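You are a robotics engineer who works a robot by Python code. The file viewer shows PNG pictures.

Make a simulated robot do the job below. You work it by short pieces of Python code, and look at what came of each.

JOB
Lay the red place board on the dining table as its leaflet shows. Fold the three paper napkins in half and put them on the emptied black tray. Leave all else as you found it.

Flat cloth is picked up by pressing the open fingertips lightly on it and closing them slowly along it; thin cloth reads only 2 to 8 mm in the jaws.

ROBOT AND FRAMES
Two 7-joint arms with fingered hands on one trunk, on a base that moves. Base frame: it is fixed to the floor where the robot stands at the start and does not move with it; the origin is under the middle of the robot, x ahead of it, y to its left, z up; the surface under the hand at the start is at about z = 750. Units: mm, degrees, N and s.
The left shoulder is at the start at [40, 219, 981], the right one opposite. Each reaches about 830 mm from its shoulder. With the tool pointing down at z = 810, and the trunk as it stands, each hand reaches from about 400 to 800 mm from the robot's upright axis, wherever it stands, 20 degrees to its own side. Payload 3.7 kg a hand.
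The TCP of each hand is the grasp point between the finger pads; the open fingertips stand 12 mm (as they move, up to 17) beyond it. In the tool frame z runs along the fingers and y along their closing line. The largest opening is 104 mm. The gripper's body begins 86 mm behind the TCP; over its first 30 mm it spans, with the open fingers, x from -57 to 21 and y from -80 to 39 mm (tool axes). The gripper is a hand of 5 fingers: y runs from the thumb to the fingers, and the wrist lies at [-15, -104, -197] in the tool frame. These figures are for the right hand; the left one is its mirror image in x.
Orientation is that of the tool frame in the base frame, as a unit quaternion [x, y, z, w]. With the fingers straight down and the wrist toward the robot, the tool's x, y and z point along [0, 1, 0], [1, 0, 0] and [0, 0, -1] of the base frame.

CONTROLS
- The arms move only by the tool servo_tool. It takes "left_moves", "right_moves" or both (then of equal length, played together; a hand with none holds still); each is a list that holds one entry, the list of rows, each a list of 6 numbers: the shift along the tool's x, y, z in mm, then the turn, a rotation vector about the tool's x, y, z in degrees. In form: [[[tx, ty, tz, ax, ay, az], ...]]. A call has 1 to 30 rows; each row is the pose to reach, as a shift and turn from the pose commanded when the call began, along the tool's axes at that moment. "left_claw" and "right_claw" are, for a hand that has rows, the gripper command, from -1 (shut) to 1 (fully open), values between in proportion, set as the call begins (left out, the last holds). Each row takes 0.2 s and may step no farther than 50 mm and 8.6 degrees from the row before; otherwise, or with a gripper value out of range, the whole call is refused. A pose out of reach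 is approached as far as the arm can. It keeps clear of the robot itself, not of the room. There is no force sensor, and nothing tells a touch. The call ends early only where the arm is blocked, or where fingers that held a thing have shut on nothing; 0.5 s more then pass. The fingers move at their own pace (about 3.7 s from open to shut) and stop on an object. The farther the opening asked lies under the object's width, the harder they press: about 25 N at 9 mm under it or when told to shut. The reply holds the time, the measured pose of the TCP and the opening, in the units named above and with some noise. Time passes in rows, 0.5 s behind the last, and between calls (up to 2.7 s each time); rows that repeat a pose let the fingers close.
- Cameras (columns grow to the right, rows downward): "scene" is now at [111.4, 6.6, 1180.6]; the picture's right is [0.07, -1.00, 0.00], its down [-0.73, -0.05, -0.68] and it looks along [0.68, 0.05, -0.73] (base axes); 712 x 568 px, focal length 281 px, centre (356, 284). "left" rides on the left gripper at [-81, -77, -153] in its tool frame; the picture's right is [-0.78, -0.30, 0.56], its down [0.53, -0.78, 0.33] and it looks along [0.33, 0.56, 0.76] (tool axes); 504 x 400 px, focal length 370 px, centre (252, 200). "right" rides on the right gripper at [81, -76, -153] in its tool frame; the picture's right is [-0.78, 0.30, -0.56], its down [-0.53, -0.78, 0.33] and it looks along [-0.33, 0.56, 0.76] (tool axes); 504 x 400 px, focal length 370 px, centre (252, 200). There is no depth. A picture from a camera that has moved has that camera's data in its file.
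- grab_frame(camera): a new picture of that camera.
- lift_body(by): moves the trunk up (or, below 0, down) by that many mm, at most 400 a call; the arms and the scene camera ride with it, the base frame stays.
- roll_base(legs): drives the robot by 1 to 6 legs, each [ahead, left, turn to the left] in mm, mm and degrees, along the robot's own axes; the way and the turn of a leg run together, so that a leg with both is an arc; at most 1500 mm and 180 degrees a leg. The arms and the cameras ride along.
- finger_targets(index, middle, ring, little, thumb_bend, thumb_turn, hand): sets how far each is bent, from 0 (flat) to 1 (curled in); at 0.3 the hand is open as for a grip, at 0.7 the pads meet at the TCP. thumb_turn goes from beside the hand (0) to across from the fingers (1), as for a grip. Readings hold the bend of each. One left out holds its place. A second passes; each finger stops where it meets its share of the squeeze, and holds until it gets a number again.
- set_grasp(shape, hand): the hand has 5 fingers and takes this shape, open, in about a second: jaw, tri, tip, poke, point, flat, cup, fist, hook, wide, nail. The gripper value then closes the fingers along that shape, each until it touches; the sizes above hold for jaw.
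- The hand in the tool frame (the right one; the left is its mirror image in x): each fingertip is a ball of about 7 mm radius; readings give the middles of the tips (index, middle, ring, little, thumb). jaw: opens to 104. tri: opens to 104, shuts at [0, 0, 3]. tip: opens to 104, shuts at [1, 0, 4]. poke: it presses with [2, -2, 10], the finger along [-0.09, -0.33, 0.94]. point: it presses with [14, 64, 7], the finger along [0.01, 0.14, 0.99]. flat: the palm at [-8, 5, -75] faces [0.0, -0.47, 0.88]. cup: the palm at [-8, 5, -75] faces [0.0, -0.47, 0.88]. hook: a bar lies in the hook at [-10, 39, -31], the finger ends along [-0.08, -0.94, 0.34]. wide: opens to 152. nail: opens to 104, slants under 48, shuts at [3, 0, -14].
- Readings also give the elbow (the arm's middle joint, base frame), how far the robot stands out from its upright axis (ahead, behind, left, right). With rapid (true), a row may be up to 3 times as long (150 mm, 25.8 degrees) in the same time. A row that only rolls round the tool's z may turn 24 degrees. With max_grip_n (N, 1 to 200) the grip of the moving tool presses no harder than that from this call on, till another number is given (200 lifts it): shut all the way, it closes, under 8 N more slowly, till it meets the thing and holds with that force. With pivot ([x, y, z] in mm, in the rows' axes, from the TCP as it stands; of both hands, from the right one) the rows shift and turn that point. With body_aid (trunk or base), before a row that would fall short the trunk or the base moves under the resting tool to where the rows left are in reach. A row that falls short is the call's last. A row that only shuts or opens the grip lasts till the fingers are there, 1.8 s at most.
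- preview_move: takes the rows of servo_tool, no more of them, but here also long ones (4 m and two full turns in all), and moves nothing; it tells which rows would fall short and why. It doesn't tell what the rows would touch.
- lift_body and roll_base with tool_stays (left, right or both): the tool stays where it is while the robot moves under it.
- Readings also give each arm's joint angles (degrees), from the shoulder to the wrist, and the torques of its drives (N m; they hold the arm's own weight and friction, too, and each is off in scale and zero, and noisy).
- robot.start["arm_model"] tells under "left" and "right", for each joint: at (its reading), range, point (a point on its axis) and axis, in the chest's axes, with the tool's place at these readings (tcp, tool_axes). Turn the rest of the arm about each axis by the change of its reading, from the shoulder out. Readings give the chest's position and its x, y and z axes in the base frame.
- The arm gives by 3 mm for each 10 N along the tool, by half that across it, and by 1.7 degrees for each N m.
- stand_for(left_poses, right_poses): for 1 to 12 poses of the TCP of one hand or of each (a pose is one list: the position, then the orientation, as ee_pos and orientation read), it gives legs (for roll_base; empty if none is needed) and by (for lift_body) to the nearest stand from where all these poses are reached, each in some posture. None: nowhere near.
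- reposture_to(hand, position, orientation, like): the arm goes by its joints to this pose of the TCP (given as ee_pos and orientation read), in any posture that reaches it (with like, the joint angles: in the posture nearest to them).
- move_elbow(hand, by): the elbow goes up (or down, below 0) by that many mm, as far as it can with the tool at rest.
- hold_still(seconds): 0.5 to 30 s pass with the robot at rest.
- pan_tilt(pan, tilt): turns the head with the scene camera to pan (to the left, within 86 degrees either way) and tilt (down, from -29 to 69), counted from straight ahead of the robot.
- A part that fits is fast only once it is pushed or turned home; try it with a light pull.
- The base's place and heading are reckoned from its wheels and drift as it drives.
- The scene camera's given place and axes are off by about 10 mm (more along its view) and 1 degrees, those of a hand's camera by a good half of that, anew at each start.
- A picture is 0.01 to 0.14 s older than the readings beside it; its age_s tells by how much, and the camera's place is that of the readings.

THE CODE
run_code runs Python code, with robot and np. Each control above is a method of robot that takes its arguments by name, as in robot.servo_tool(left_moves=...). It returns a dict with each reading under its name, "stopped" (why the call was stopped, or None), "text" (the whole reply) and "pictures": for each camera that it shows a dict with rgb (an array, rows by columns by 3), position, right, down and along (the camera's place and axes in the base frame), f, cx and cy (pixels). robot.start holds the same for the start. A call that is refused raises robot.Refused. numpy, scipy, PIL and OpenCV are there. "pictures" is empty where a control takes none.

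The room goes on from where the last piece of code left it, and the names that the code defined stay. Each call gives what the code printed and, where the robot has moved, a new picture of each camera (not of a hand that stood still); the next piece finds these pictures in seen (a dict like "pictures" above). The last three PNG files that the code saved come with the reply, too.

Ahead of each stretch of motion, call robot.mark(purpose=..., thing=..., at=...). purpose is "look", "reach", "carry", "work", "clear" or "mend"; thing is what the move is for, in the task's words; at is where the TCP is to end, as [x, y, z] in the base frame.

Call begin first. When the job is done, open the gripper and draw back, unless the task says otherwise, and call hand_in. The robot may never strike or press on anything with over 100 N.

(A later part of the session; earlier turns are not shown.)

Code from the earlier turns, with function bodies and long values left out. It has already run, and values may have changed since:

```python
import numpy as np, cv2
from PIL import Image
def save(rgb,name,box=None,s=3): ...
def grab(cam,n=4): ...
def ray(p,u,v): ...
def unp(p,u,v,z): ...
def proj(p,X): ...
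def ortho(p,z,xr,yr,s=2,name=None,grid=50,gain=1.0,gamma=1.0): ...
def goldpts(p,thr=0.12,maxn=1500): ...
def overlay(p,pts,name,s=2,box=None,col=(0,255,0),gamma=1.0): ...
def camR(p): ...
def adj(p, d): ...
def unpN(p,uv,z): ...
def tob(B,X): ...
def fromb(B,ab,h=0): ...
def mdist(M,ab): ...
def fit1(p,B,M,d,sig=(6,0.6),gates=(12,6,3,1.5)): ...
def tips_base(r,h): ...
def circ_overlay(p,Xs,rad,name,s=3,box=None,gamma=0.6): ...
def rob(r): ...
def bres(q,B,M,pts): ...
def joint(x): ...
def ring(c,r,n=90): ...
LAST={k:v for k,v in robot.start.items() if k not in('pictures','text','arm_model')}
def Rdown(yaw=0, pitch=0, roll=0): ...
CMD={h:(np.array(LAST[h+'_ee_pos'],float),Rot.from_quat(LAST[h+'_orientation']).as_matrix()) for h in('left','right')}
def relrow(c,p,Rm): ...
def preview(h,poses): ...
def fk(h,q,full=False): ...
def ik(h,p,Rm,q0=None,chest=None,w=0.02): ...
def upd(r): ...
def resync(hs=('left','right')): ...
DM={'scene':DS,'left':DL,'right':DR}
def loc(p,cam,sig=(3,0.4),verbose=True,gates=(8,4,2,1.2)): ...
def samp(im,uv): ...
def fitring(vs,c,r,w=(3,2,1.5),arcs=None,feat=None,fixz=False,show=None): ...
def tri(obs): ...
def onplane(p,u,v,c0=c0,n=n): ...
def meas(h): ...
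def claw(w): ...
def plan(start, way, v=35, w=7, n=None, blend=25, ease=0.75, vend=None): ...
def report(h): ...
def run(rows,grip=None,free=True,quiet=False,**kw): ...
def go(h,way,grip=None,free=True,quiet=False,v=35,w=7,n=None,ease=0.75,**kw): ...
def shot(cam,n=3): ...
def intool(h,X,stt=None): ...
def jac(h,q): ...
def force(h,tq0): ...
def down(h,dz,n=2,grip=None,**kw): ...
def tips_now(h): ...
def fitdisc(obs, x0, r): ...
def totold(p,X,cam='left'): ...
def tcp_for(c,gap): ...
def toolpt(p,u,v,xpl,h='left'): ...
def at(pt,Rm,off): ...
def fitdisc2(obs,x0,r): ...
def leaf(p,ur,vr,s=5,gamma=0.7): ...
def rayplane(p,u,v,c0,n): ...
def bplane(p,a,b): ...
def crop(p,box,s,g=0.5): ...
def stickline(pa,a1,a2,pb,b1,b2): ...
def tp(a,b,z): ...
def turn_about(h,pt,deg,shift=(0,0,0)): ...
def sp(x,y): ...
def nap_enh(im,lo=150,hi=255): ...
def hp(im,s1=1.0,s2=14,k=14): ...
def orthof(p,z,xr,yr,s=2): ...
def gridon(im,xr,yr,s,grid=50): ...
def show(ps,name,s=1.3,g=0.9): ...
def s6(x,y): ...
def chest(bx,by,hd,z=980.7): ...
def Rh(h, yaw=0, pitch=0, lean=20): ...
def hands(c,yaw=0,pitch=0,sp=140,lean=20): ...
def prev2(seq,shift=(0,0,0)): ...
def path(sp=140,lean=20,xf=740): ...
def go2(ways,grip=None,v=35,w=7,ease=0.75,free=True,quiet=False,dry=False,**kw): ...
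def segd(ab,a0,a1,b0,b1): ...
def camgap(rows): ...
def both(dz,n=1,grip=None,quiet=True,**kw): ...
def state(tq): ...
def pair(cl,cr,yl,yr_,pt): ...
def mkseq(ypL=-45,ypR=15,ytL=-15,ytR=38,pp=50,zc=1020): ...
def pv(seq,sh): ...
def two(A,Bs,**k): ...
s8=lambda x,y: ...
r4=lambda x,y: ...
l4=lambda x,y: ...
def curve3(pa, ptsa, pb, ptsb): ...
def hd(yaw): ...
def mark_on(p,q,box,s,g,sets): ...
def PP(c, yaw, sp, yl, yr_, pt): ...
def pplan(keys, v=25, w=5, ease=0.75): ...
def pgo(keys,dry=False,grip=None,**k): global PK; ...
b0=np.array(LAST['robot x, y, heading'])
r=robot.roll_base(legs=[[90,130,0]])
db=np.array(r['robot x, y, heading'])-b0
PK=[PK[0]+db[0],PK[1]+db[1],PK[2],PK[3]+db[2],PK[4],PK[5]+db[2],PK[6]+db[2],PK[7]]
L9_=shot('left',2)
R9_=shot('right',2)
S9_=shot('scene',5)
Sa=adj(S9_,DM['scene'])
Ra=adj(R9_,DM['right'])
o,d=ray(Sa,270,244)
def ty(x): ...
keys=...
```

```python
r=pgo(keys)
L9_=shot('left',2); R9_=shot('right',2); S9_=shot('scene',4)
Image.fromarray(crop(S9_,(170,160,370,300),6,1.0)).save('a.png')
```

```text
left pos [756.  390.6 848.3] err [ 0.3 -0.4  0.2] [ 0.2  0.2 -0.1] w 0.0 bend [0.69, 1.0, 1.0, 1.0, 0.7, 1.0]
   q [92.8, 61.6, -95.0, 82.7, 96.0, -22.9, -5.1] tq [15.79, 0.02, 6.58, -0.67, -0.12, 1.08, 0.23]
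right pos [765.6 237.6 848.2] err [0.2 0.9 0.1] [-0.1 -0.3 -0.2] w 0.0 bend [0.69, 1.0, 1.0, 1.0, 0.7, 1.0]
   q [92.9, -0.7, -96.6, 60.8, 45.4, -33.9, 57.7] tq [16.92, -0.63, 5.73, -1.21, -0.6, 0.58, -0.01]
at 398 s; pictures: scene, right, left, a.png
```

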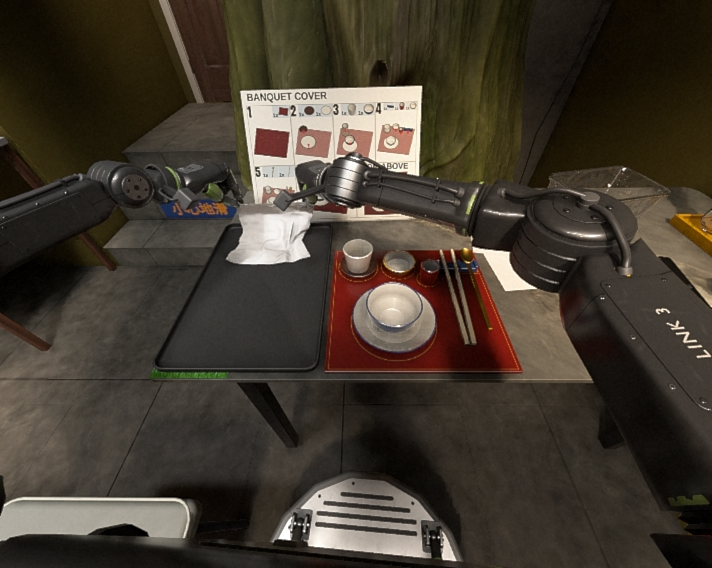

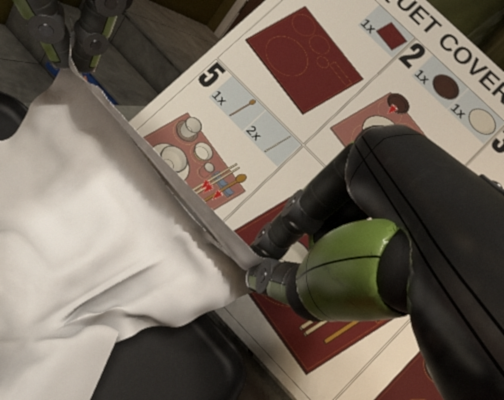

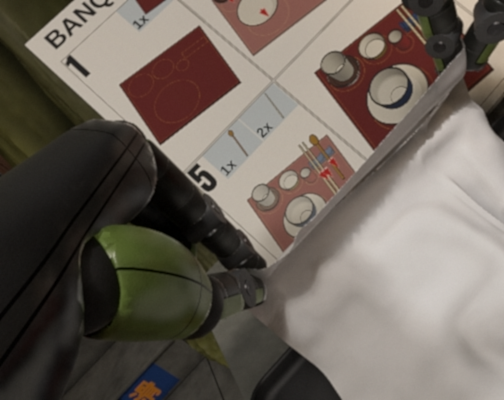

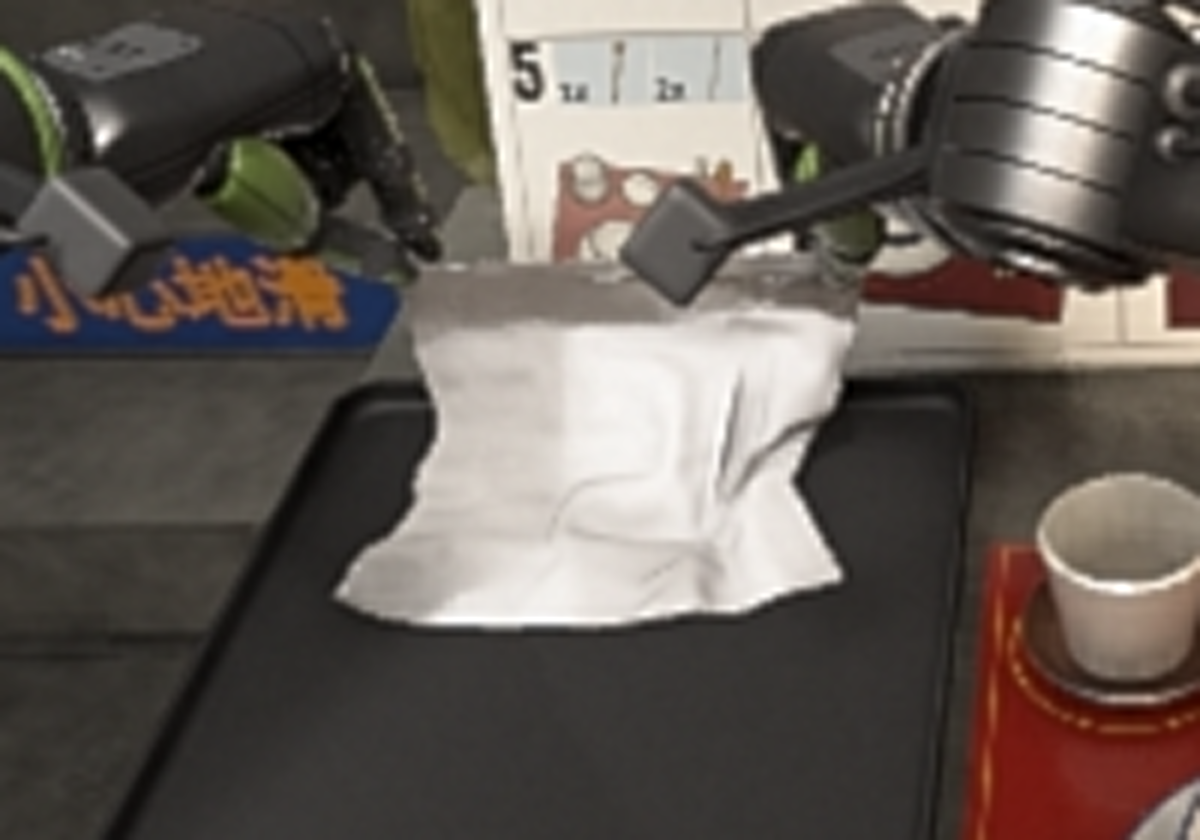

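```python
Sa=adj(S9_,DM['scene'])
s6=lambda x,y:(170+x/6,160+y/6)
for p in [(333,598),(415,625),(520,627),(620,626),(745,610),(845,578)]: print(p,unp(Sa,*s6(*p),758).round(1))
keys=[[745,ty(745),825,3.6,153,-23,33,27,12],[700,ty(700),812,3.6,153,-23,33,26,14]]
pgo(keys,dry=True)
```

```text
(333, 598) [656.7 414.6 758. ]
(415, 625) [644.2 378.  758. ]
(520, 627) [645.7 338.5 758. ]
(620, 626) [648.7 301.4 758. ]
(745, 610) [660.3 256.8 758. ]
(845, 578) [680.6 222.7 758. ]
7 ['every row is in reach'] 140.9698319525222
at 398 s; pictures: scene
```

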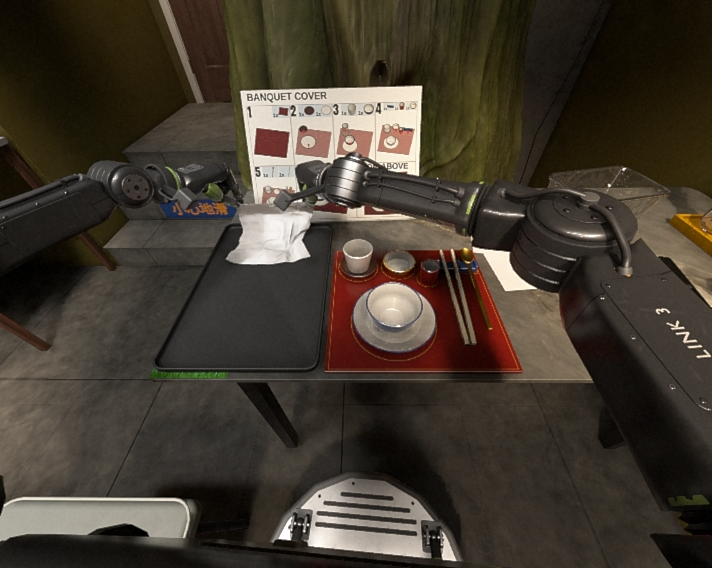

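```python
robot.mark(purpose='work',thing='paper napkin (fold in half on the tray)',at=[676,238,772])
keys=[[748,314,826,3.6,153,-23,33,27,12],[705,314,808,4,153,-23,33,26,14]]
r=pgo(keys)
L9_=shot('left',2); R9_=shot('right',2); S9_=shot('scene',4)
Image.fromarray(crop(S9_,(170,160,370,300),6,1.0)).save('a.png')
```

```text
left pos [697.9 391.1 810.9] err [-0.4  0.2 -0.2] [0.  0.3 0.1] w 0.0 bend [0.69, 1.0, 1.0, 1.0, 0.7, 1.0]
   q [92.1, 70.3, -99.5, 96.4, 81.2, -19.9, 9.6] tq [13.37, -0.63, 6.75, -0.5, -0.08, 0.99, 0.14]
right pos [709.2 237.6 811.1] err [ 0.2  0.7 -0. ] [ 0.4 -0.1 -0.1] w 0.0 bend [0.69, 1.0, 1.0, 1.0, 0.7, 1.0]
   q [89.7, 3.6, -97.1, 76.4, 33.5, -42.4, 70.3] tq [16.66, -1.11, 6.36, -0.68, -0.6, 0.3, -0.09]
at 400 s; pictures: scene, right, left, a.png
```

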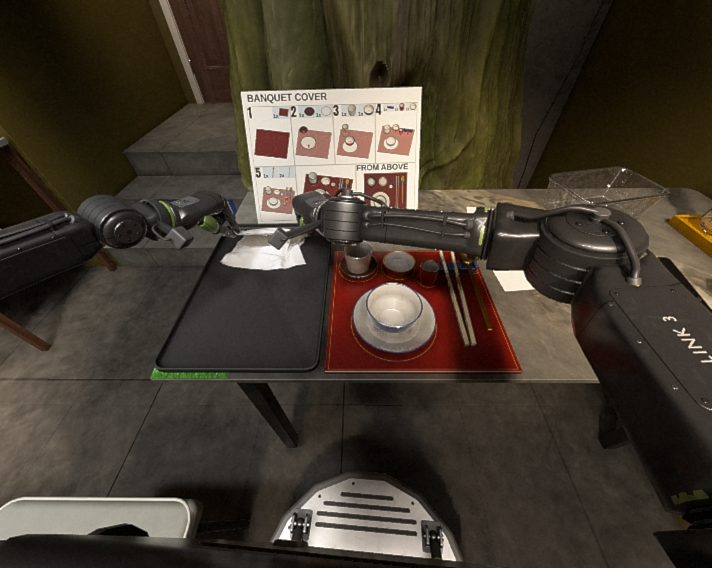

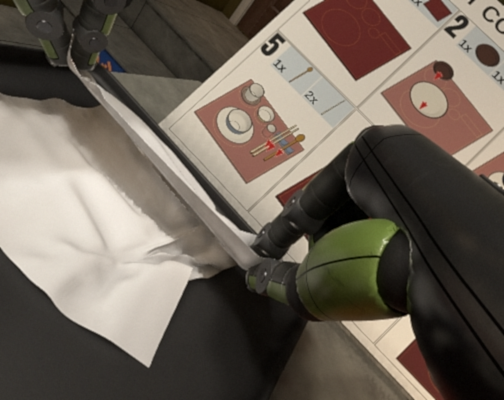

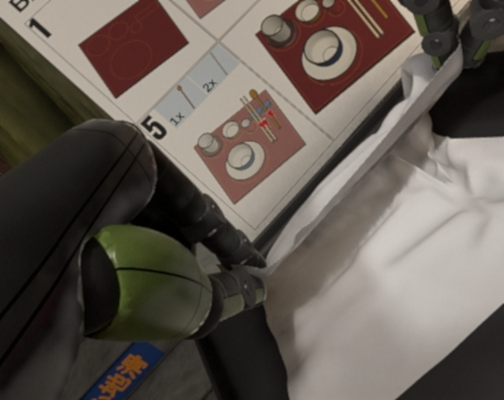

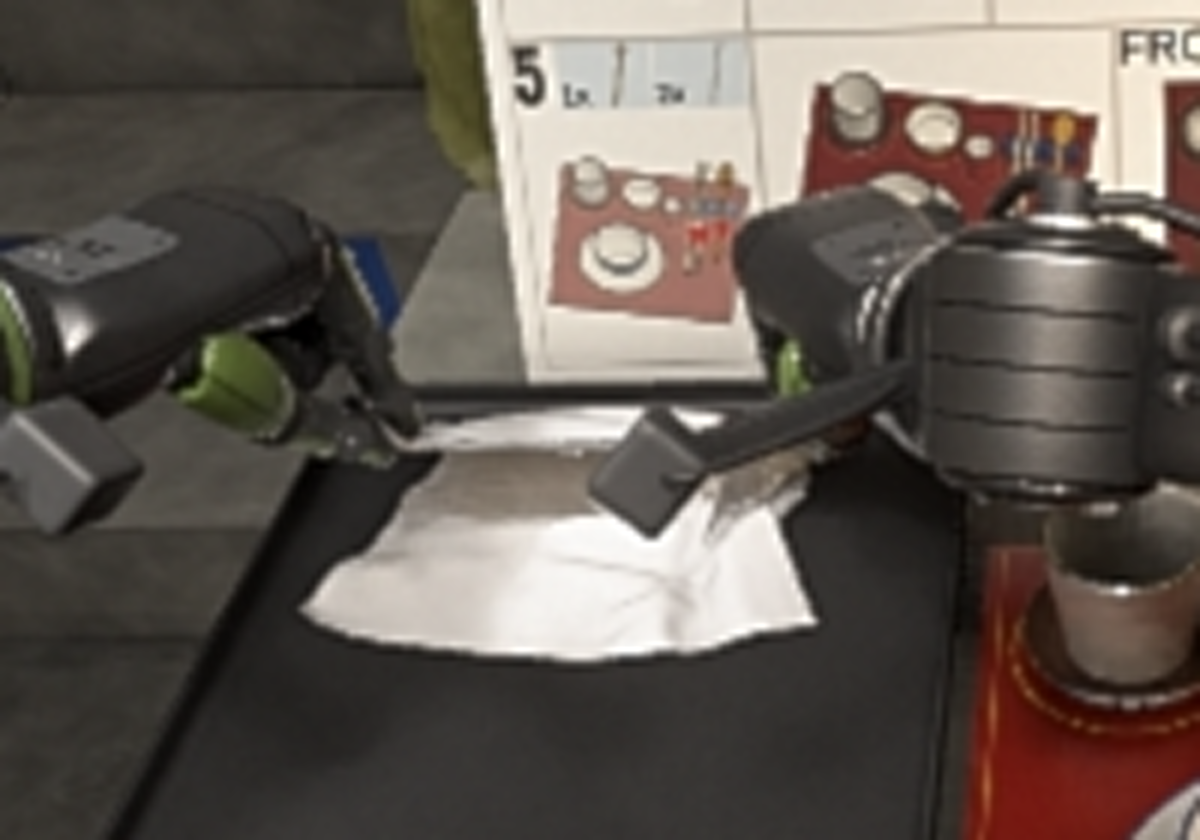

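```python
Sa=adj(S9_,DM['scene']); Ra=adj(R9_,DM['right'])
print(tri([(Sa,*s6(817,624)),(Ra,148,367)]))
for p in [(299,609),(400,645),(520,658),(600,660),(700,653)]: print(p,unp(Sa,*s6(*p),758).round(1))
keys=[[692,314,795,4,153,-23,33,26,10],[660,314,786,4,153,-23,33,25,10]]
r=pgo(keys)
L9_=shot('left',2); R9_=shot('right',2); S9_=shot('scene',4)
Image.fromarray(crop(S9_,(170,160,370,300),6,1.0)).save('a.png')
```

```text
(array([671.32611725, 232.78545628, 744.98454572]), [array([ 0.4, -0.4]), array([-2.8,  0.2])])
(299, 609) [651.5 426.3 758. ]
(400, 645) [634.8 380.8 758. ]
(520, 658) [631.  334.1 758. ]
(600, 660) [631.9 304.4 758. ]
(700, 653) [638.  268.7 758. ]
left pos [652.9 391.  789.5] err [-0.4  0.1  0.3] [ 0.  -0.2  0. ] w 0.0 bend [0.69, 1.0, 1.0, 1.0, 0.7, 1.0]
   q [88.3, 76.9, -98.9, 105.9, 68.7, -18.9, 19.9] tq [11.35, 0.41, 6.68, -0.43, -0.14, 0.97, 0.12]
right pos [664.3 237.2 789.6] err [0.2 0.3 0.4] [ 0.4 -0.  -0.1] w 0.0 bend [0.69, 1.0, 1.0, 1.0, 0.7, 1.0]
   q [87.3, 5.6, -97.5, 86.5, 27.6, -49.5, 76.2] tq [15.95, -1.36, 6.42, -0.24, -0.69, 0.15, -0.09]
at 402 s; pictures: scene, right, left, a.png
```

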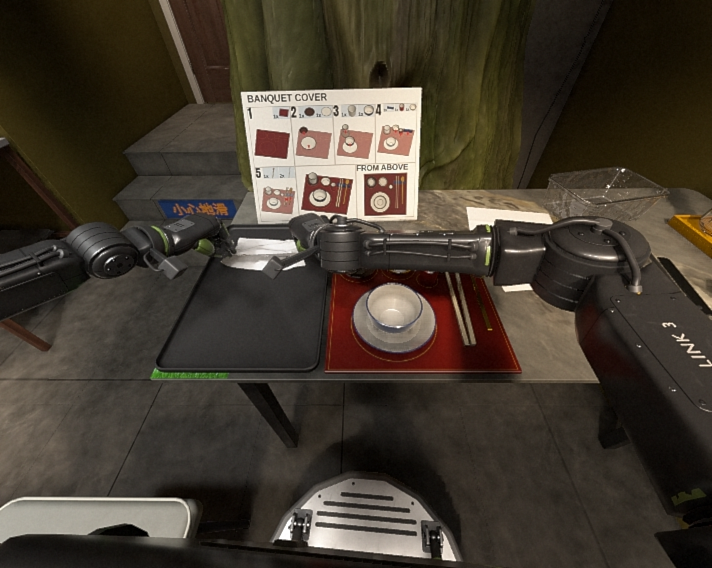

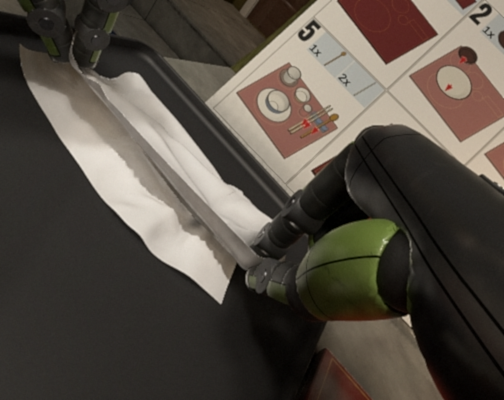

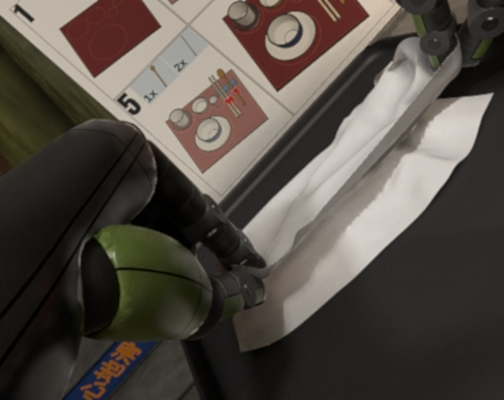

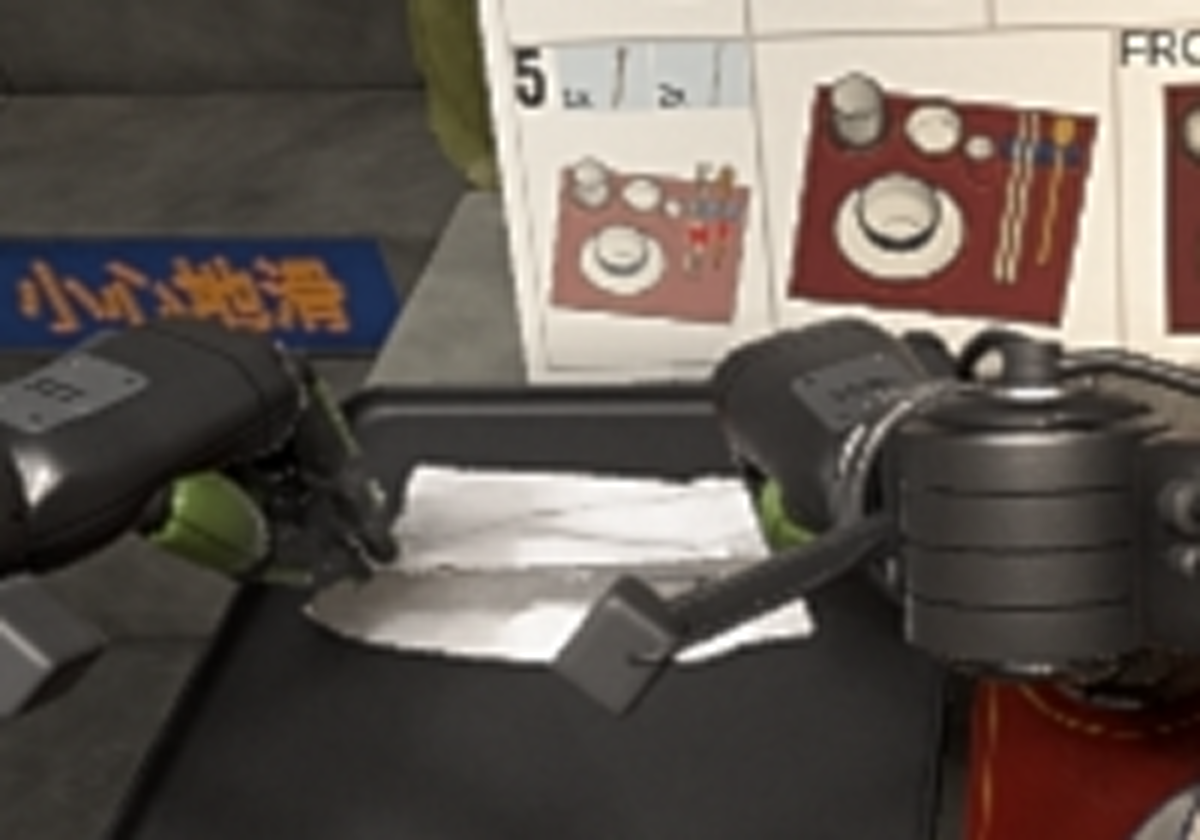

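```python
Sa=adj(S9_,DM['scene']); Ra=adj(R9_,DM['right']); La=adj(L9_,DM['left'])
print('bl',tri([(La,241,352),(Ra,21,44),(Sa,*s6(301,610))]))
print('br',tri([(La,493,93),(Ra,221,303),(Sa,*s6(816,630))]))
xr=(590,790); yr=(190,450)
A=[ortho(p,758,xr,yr,2.2,gamma=0.7) for p in [La,Ra,Sa]]
Image.fromarray(np.hstack(A)).save('c.png')
Image.fromarray(np.hstack([crop(L9_,(200,0,504,380),2.6,0.7),crop(R9_,(0,0,304,380),2.6,0.7)])).save('a.png')
```

```text
bl (array([647.6723444 , 421.73063103, 764.49894318]), [array([-0.8, -1.2]), array([-4.4,  1.8]), array([ 0.1, -0.9])])
br (array([657.76782476, 230.98824793, 756.10994029]), [array([-2. , -0.6]), array([-2.3,  5.1]), array([-0.5, -0.7])])
at 402 s; pictures: c.png, a.png
```

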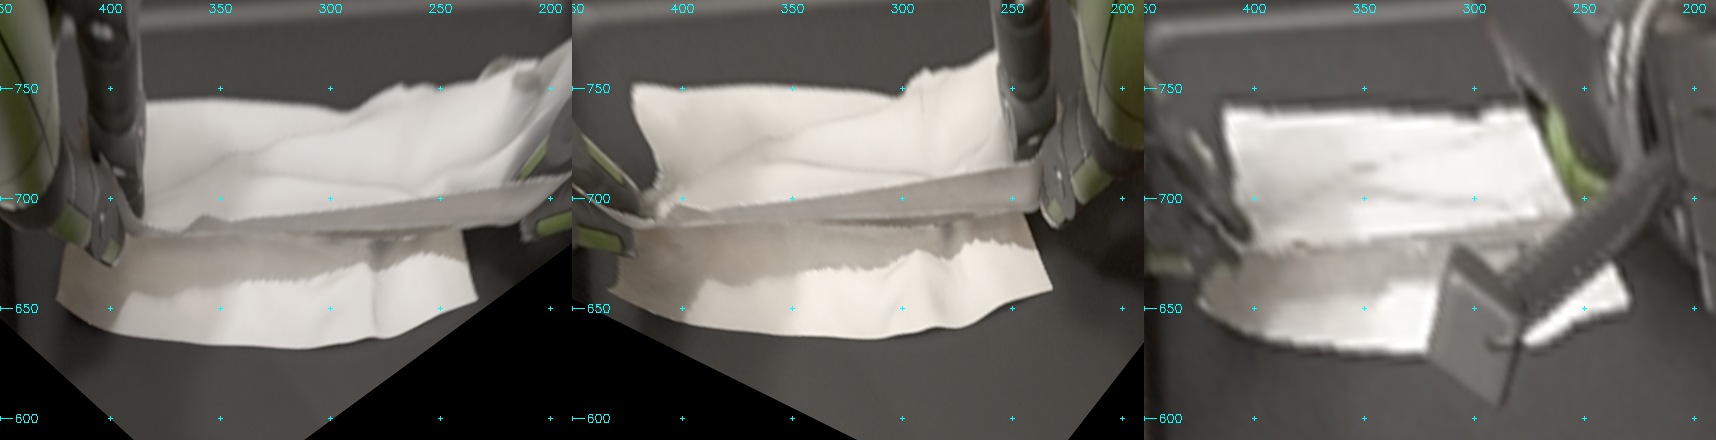

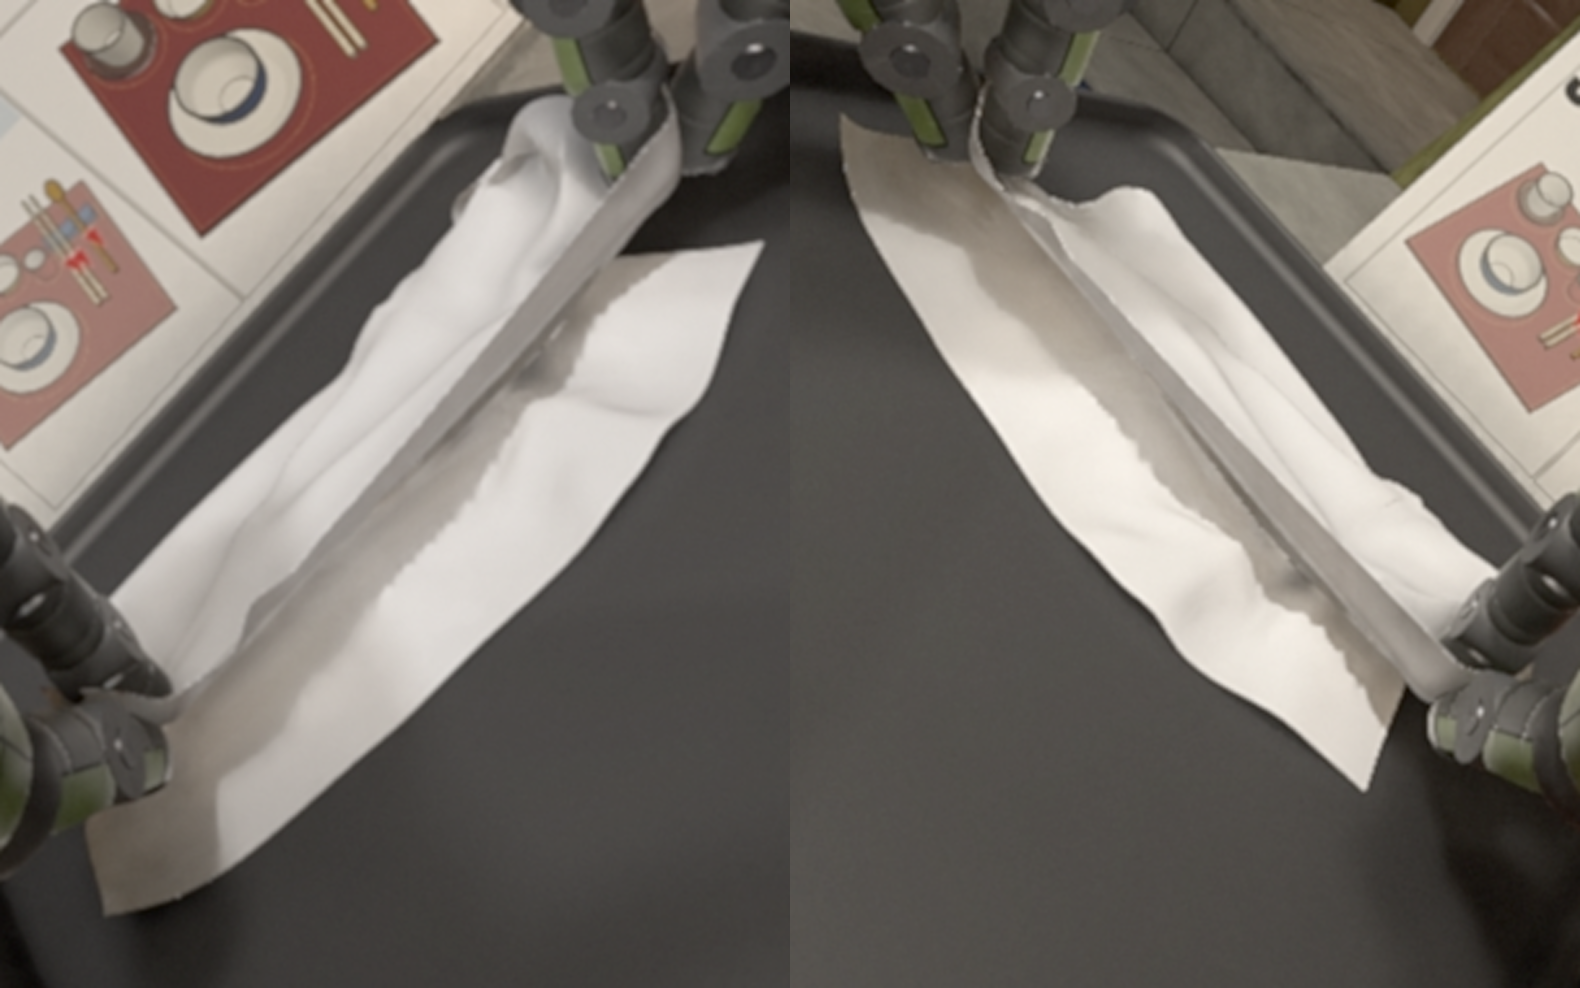

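```python
keys=[[651,323,778,4,153,-23,33,27,6],[648,325,771,3.6,153,-23,33,28,5]]
r=pgo(keys)
L9_=shot('left',2); R9_=shot('right',2); S9_=shot('scene',3)
Image.fromarray(np.hstack([crop(L9_,(200,0,504,380),2.6,0.7),crop(R9_,(0,0,304,380),2.6,0.7)])).save('a.png')
```

```text
left pos [642.1 401.4 774.7] err [ 0.4 -0.6  0.6] [-0.2  0.2 -0. ] w 0.0 bend [0.69, 1.0, 1.0, 1.0, 0.7, 1.0]
   q [84.5, 79.8, -99.2, 106.8, 64.5, -12.4, 22.0] tq [10.11, 2.35, 7.14, -0.08, -0.23, 1.05, 0.22]
right pos [651.5 248.  774.6] err [0.1 0.2 0.5] [ 0.   0.2 -0.1] w 0.0 bend [0.69, 1.0, 1.0, 1.0, 0.7, 1.0]
   q [83.5, 4.7, -97.5, 88.4, 19.1, -51.7, 80.6] tq [14.81, -0.7, 6.34, 0.64, -0.86, 0.04, -0.04]
at 403 s; pictures: scene, right, left, a.png
```

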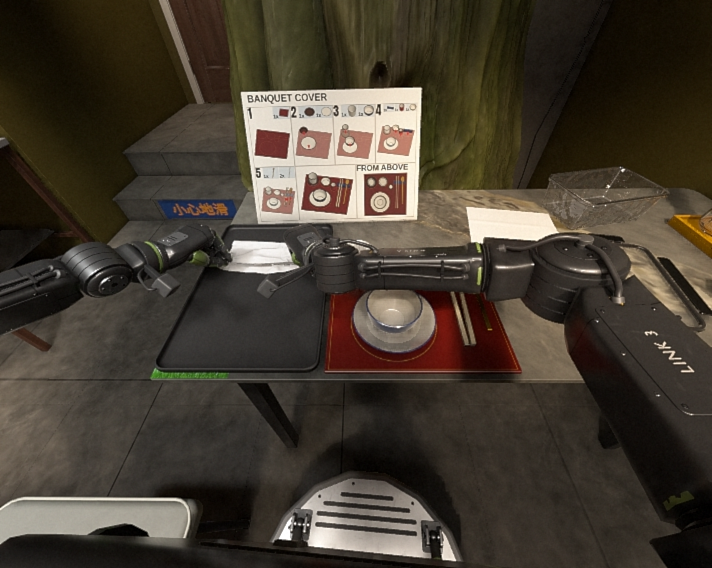

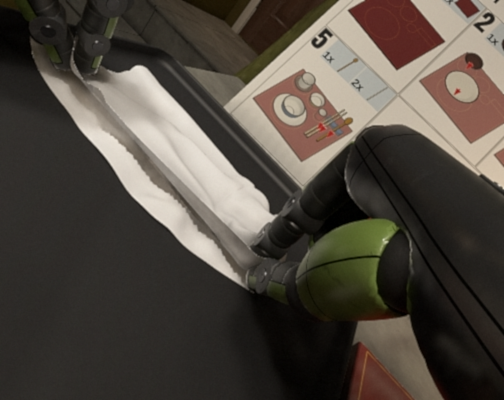

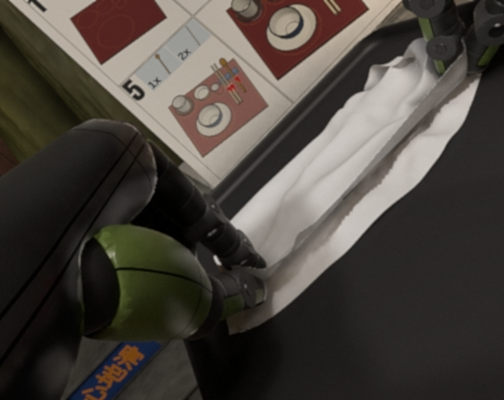

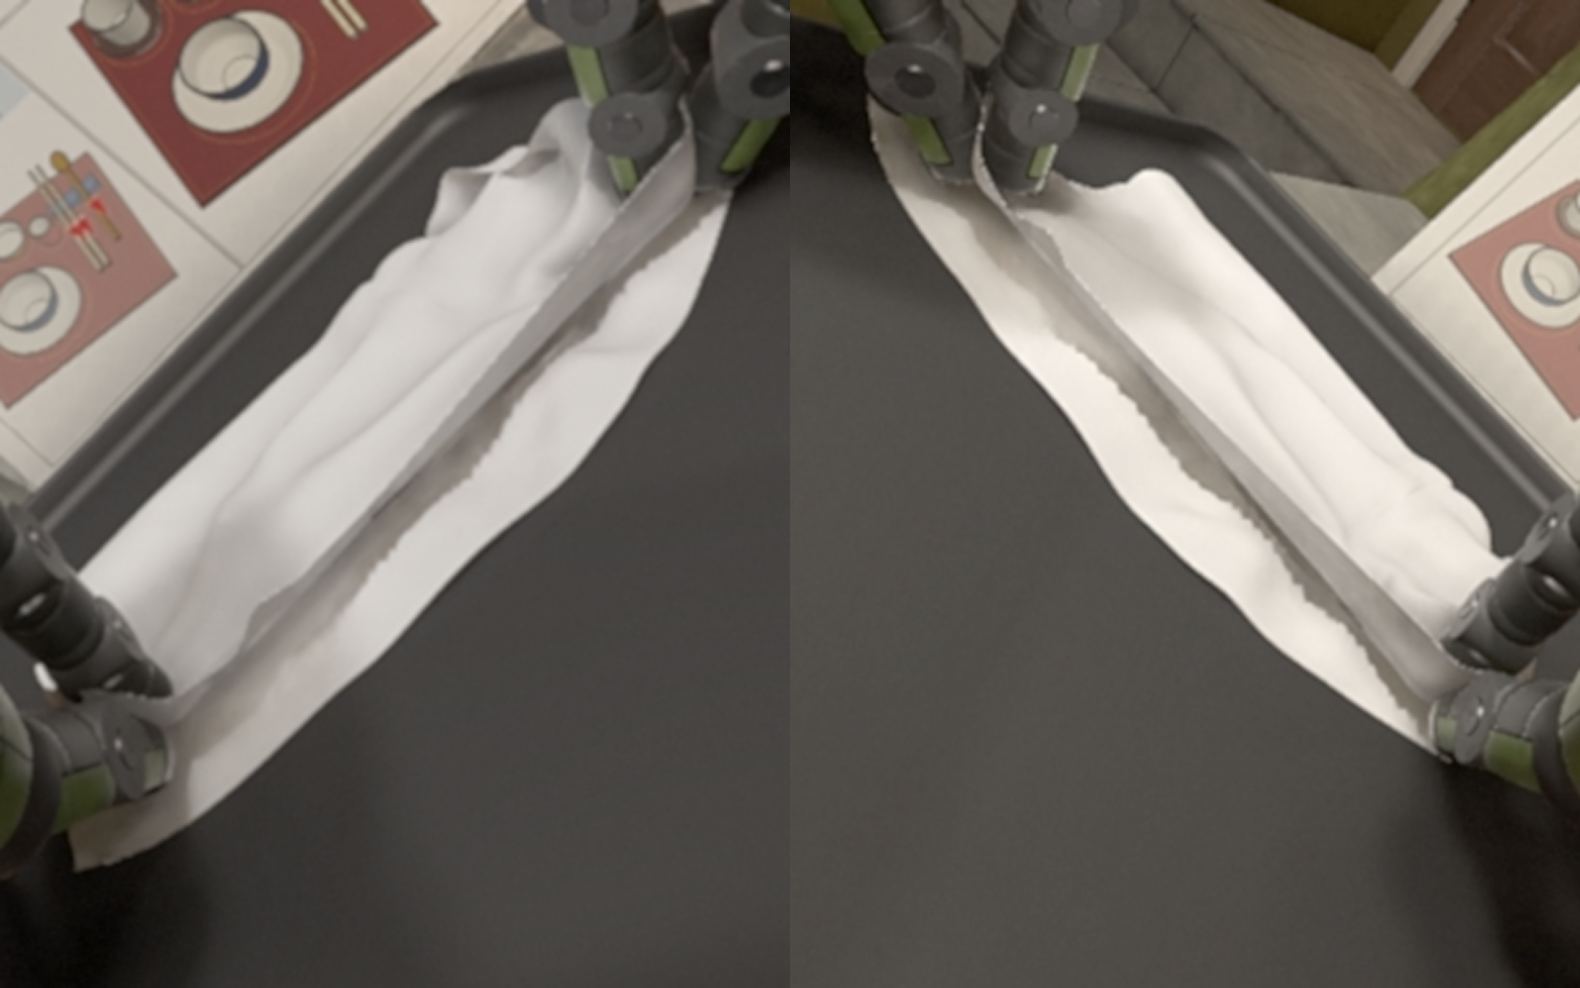

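```python
Sa=adj(S9_,DM['scene']); Ra=adj(R9_,DM['right']); La=adj(L9_,DM['left'])
print('bl',tri([(La,200+77/2.6,868/2.6),(Sa,219.5,263)]), unp(La,200+77/2.6,868/2.6,761))
xr=(590,790); yr=(190,450)
A=[ortho(p,z,xr,yr,2.2,gamma=0.7) for p,z in [(La,757),(Ra,757),(Sa,757)]]
Bq=[ortho(p,z,xr,yr,2.2,gamma=0.7) for p,z in [(La,777),(Ra,777),(Sa,777)]]
Image.fromarray(np.vstack([np.hstack(A),np.hstack(Bq)])).save('c.png')
```

```text
bl (array([659.08021701, 435.27608451, 745.36956528]), [array([-1.4, -0.6]), array([0.2, 0.3])]) [637.09581526 427.89659479 761.        ]
at 403 s; pictures: c.png
```

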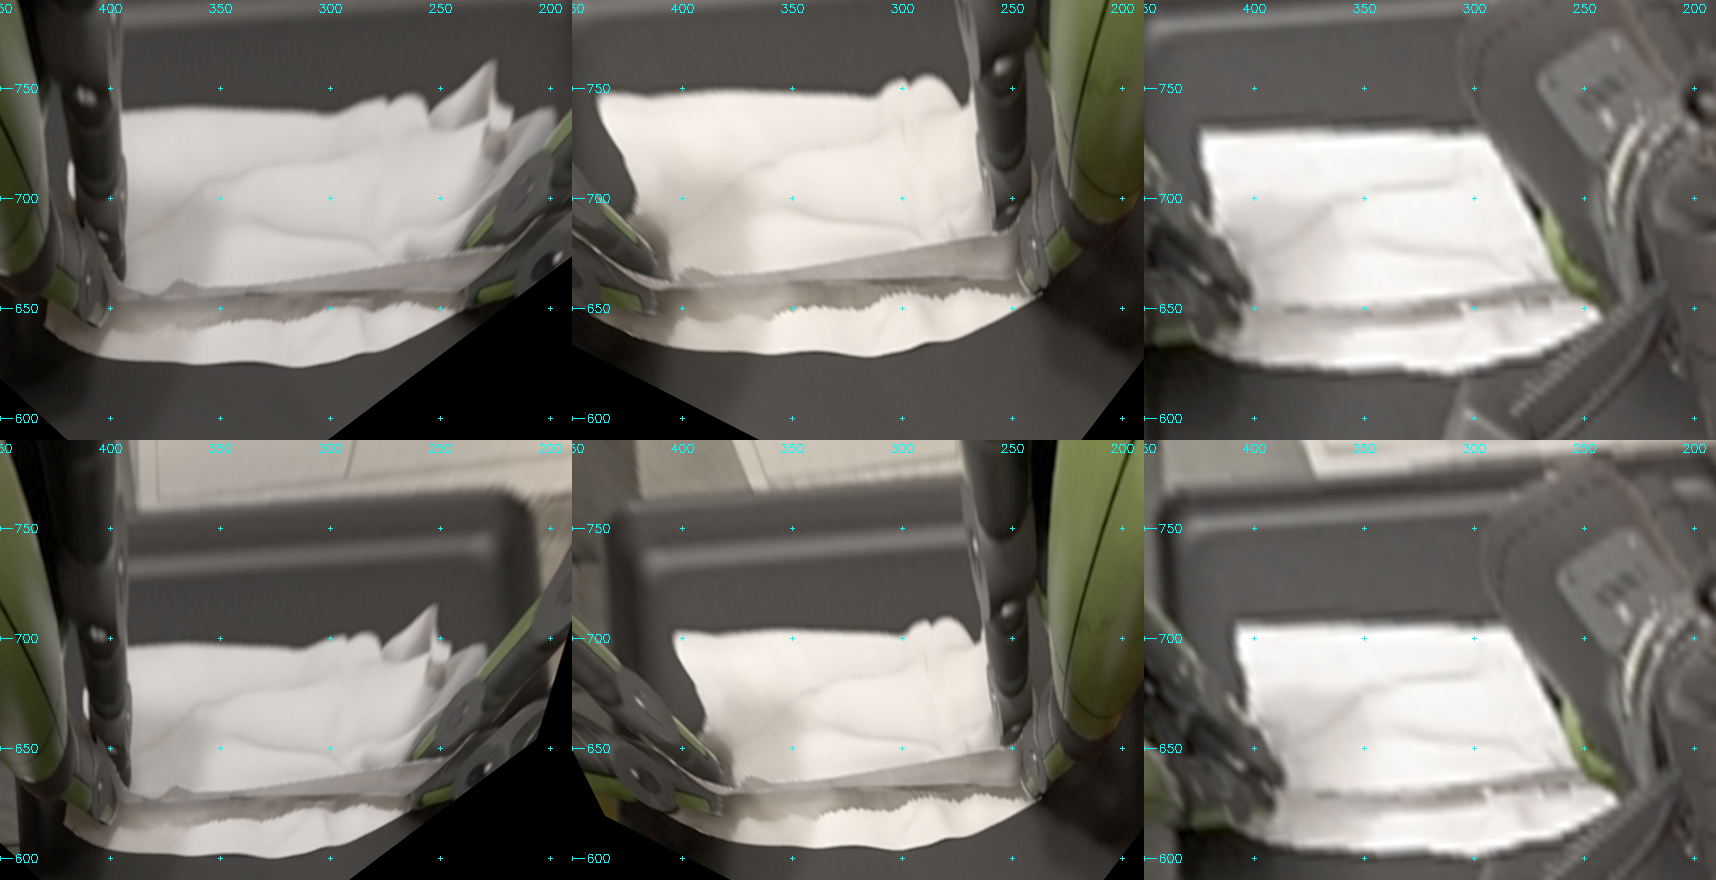

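```python
robot.mark(purpose='clear',thing='paper napkin',at=[630,235,815])
rows={}
for h in ['left','right']:
    p0,R0_=CMD[h]; z=R0_[:,2]
    rows[h]=[(p0+[0,0,1.5],R0_),(p0+[0,0,3.5],R0_),(p0+[0,0,4.5]-2*z,R0_)]+[(p0+[0,0,5]-s*z,R0_) for s in [8,17,28,38,44]]
r=run(rows,{'left':claw(22),'right':claw(22)},max_grip_n=200)
L9_=shot('left',2); R9_=shot('right',2); S9_=shot('scene',3)
Image.fromarray(np.hstack([crop(L9_,(170,0,504,400),2.4,0.7),crop(R9_,(0,0,334,400),2.4,0.7)])).save('a.png')
```

```text
left pos [622.5 410.  817.5] err [-0.2 -0.1 -0.4] [-0.1  0.3  0. ] w 22.6 bend [0.61, 0.93, 0.95, 0.96, 0.62, 1.0]
   q [90.9, 85.0, -98.1, 111.3, 77.5, -18.8, 10.9] tq [9.04, 0.44, 6.82, 0.05, -0.18, 1.18, 0.22]
right pos [634.2 237.1 817.4] err [ 0.1  0.6 -0.5] [ 0.   0.2 -0.1] w 24.6 bend [0.61, 0.93, 0.95, 0.97, 0.6, 1.0]
   q [89.3, 7.5, -96.3, 95.7, 24.6, -55.9, 80.5] tq [15.44, -0.27, 6.84, -0.08, -0.8, 0.18, -0.05]
at 405 s; pictures: scene, right, left, a.png
```

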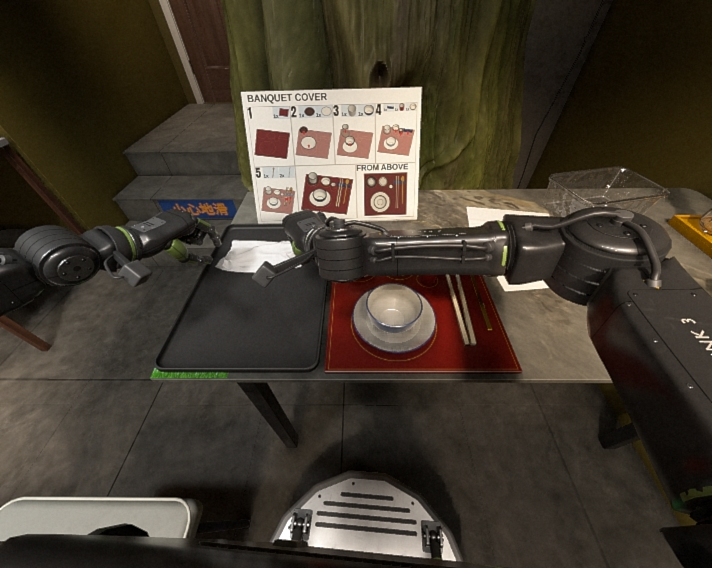

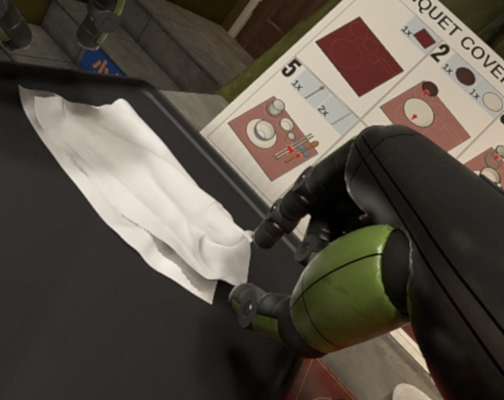

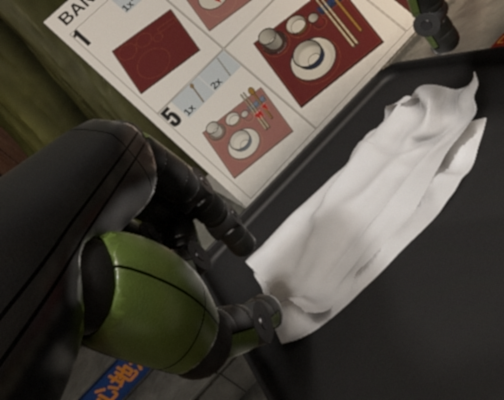

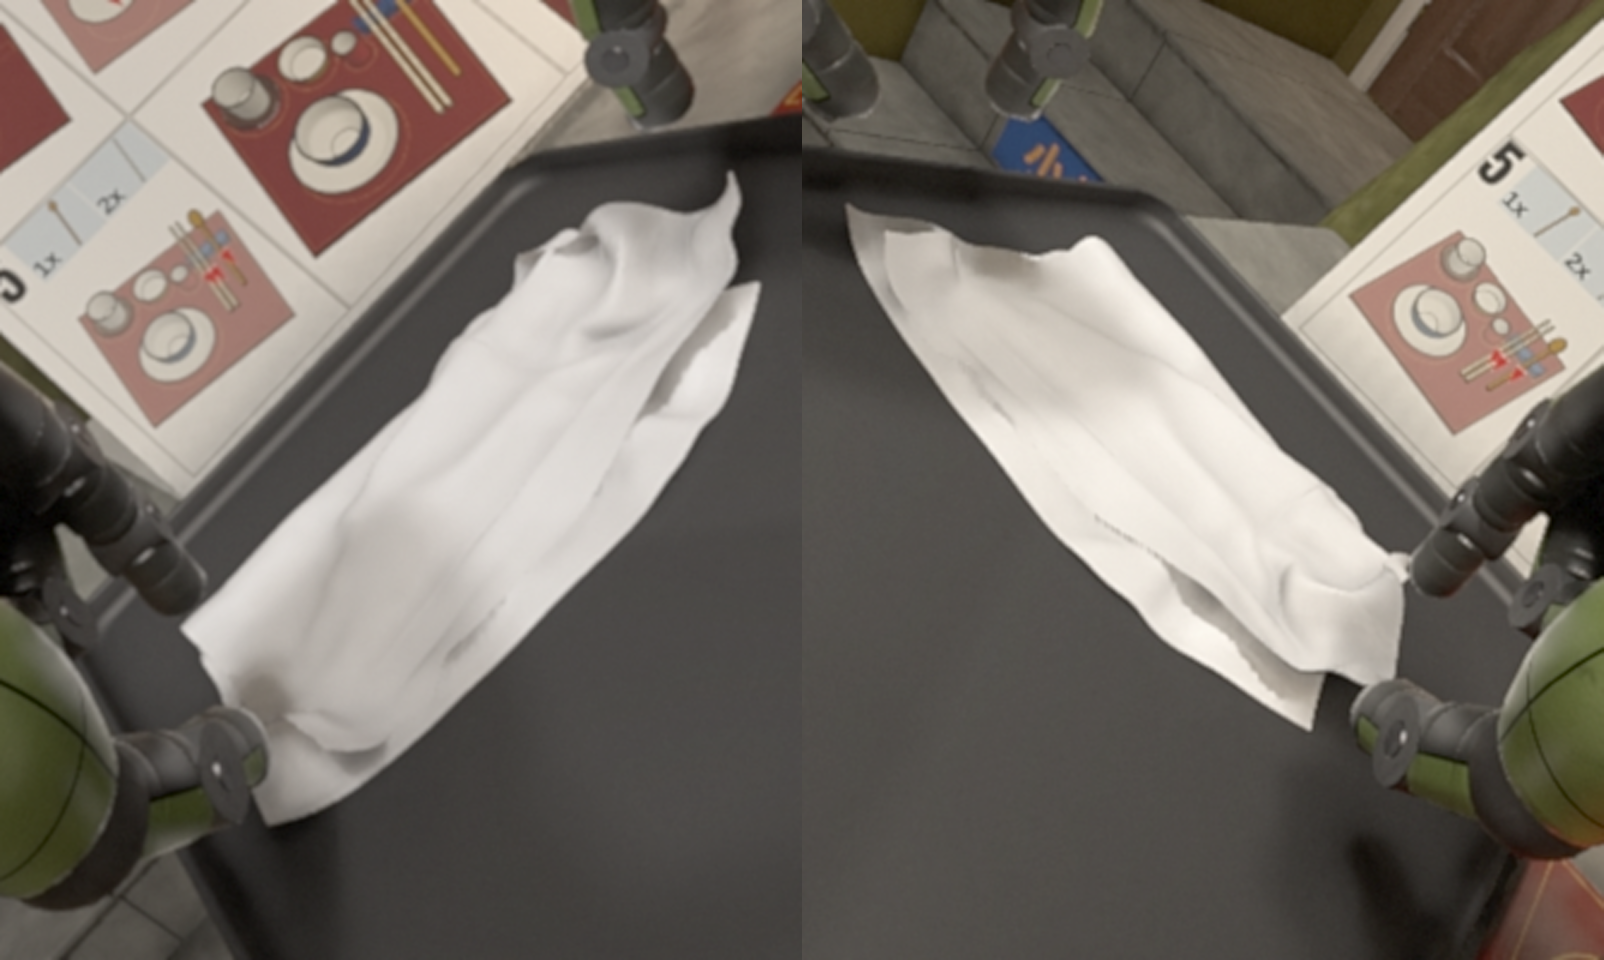

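```python
Sa=adj(S9_,DM['scene']); Ra=adj(R9_,DM['right']); La=adj(L9_,DM['left'])
lf=lambda x,y:(170+x/2.4,y/2.4); rf=lambda x,y:((x-802)/2.4,y/2.4)
for nm,a,b in [('bottom left',(270,826),(847,204)),('bottom right',(759,282),(1311,730)),('top left',(290,714),(886,232)),('top right',(732,171),(1372,690)),('fold left',(182,625),(1095,238)),('hump right',(625,205),(1385,570))]:
    X,res=tri([(La,*lf(*a)),(Ra,*rf(*b))]); print(nm,X.round(1),res)
xr=(590,790); yr=(190,450)
A=[ortho(p,z,xr,yr,2.2,gamma=0.9) for p,z in [(La,762),(Ra,762),(Sa,762)]]
Image.fromarray(np.hstack(A)).save('c.png')
```

```text
bottom left [632.4 427.3 764. ] [array([-1.8, -2.1]), array([-2.1,  1.1])]
bottom right [655.1 237.  757.2] [array([-2.2, -1.7]), array([-2.1,  1.8])]
top left [630.4 404.8 777.9] [array([5.5, 5.3]), array([ 5.6, -3.7])]
top right [649.2 233.9 788.7] [array([2.3, 1.8]), array([ 2.2, -2. ])]
fold left [712.3 416.1 771. ] [array([-0.4, -0.4]), array([-0.4,  0.3])]
hump right [663.1 254.7 799.9] [array([-3.1, -3. ]), array([-3.4,  2.7])]
at 405 s; pictures: c.png
```

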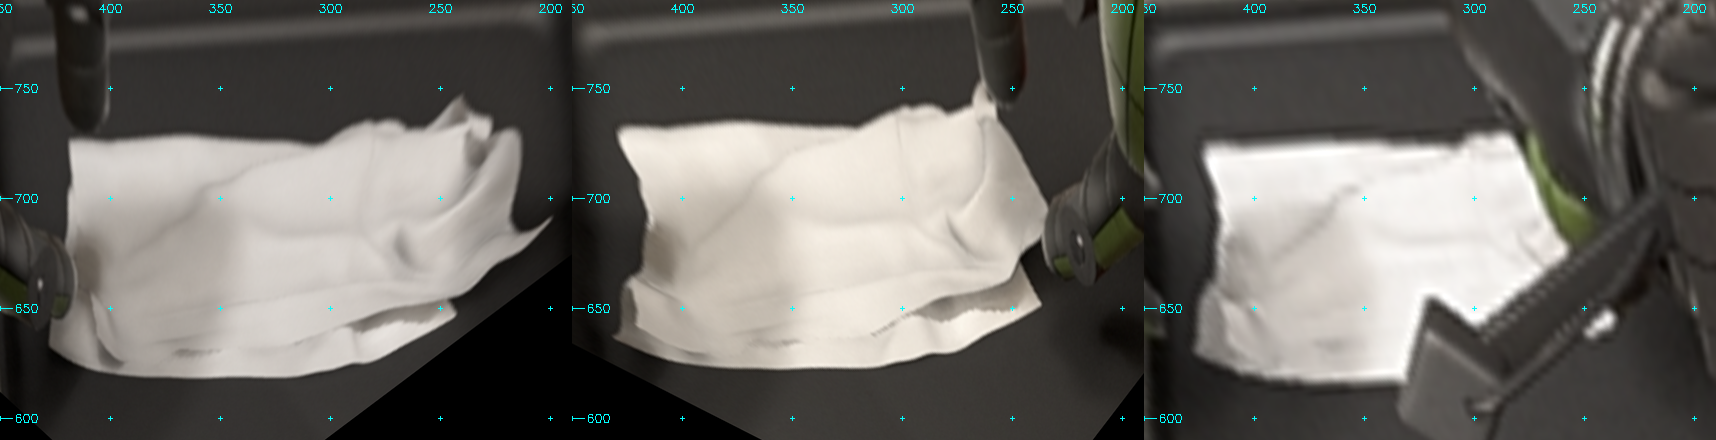

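```python
RN=Rh('right',10,0.8)
way=[(np.array([625,215,875.]),Rdown(30,22,3),22),(np.array([630,60,895.]),Rdown(22,12,10)),(np.array([665,-230,860.]),RN),(np.array([678,-289,800.]),RN,22),(np.array([678,-289,782.]),RN,10)]
rows={'right':plan(CMD['right'],way,v=40)}; print(len(rows['right']),preview('right',rows['right'])[:200])
robot.mark(purpose='reach',thing='paper napkin (second)',at=[678,-289,766])
run(rows,{'right':claw(16)})
robot.mark(purpose='reach',thing='paper napkin (press the fold)',at=[600,420,710])
r=robot.set_grasp(shape='flat',hand='left'); upd(r)
print(LAST['left_fingertips'],LAST['left_bend']); print(tips_base(LAST,'left').round(1)); print(tips_base(LAST,'right')[[0,4]].round(1))
```

```text
21 every row is in reach
right fingertips at the last pose, as now bent (base frame): [[696.0, -284.0, 778.0], [678.0, -313.0, 824.0], [678.0, -332.0, 824.0], [680.0, -344.0, 827.0], [660.0, -291.0, 778.
right pos [ 678.6 -288.9  781.1] err [ 0.6  0.1 -0.9] [-0.1 -0.2  0.1] w 15.2 bend [0.64, 0.93, 0.95, 0.96, 0.65, 1.0]
   q [83.0, 64.1, -83.6, 75.1, 106.8, -51.3, 0.1] tq [12.84, 0.21, 6.47, 0.14, 0.14, 0.77, 0.01]
[[-10.7, 91.9, -19.2], [10.7, 99.9, -13.2], [32.6, 88.7, -16.1], [56.3, 69.6, -30.4], [-45.9, 54.1, -46.2]] [0.04, 0.05, 0.08, 0.1, 0.33, 0.11]
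[[684.8 370.8 877.9]
 [702.3 386.6 876.3]
 [700.5 411.2 873.6]
 [688.  442.2 877.2]
 [628.7 356.4 884.3]]
[[ 693.1 -284.6  777.9]
 [ 662.7 -290.9  778.7]]
at 411 s; pictures: scene, right, left
```

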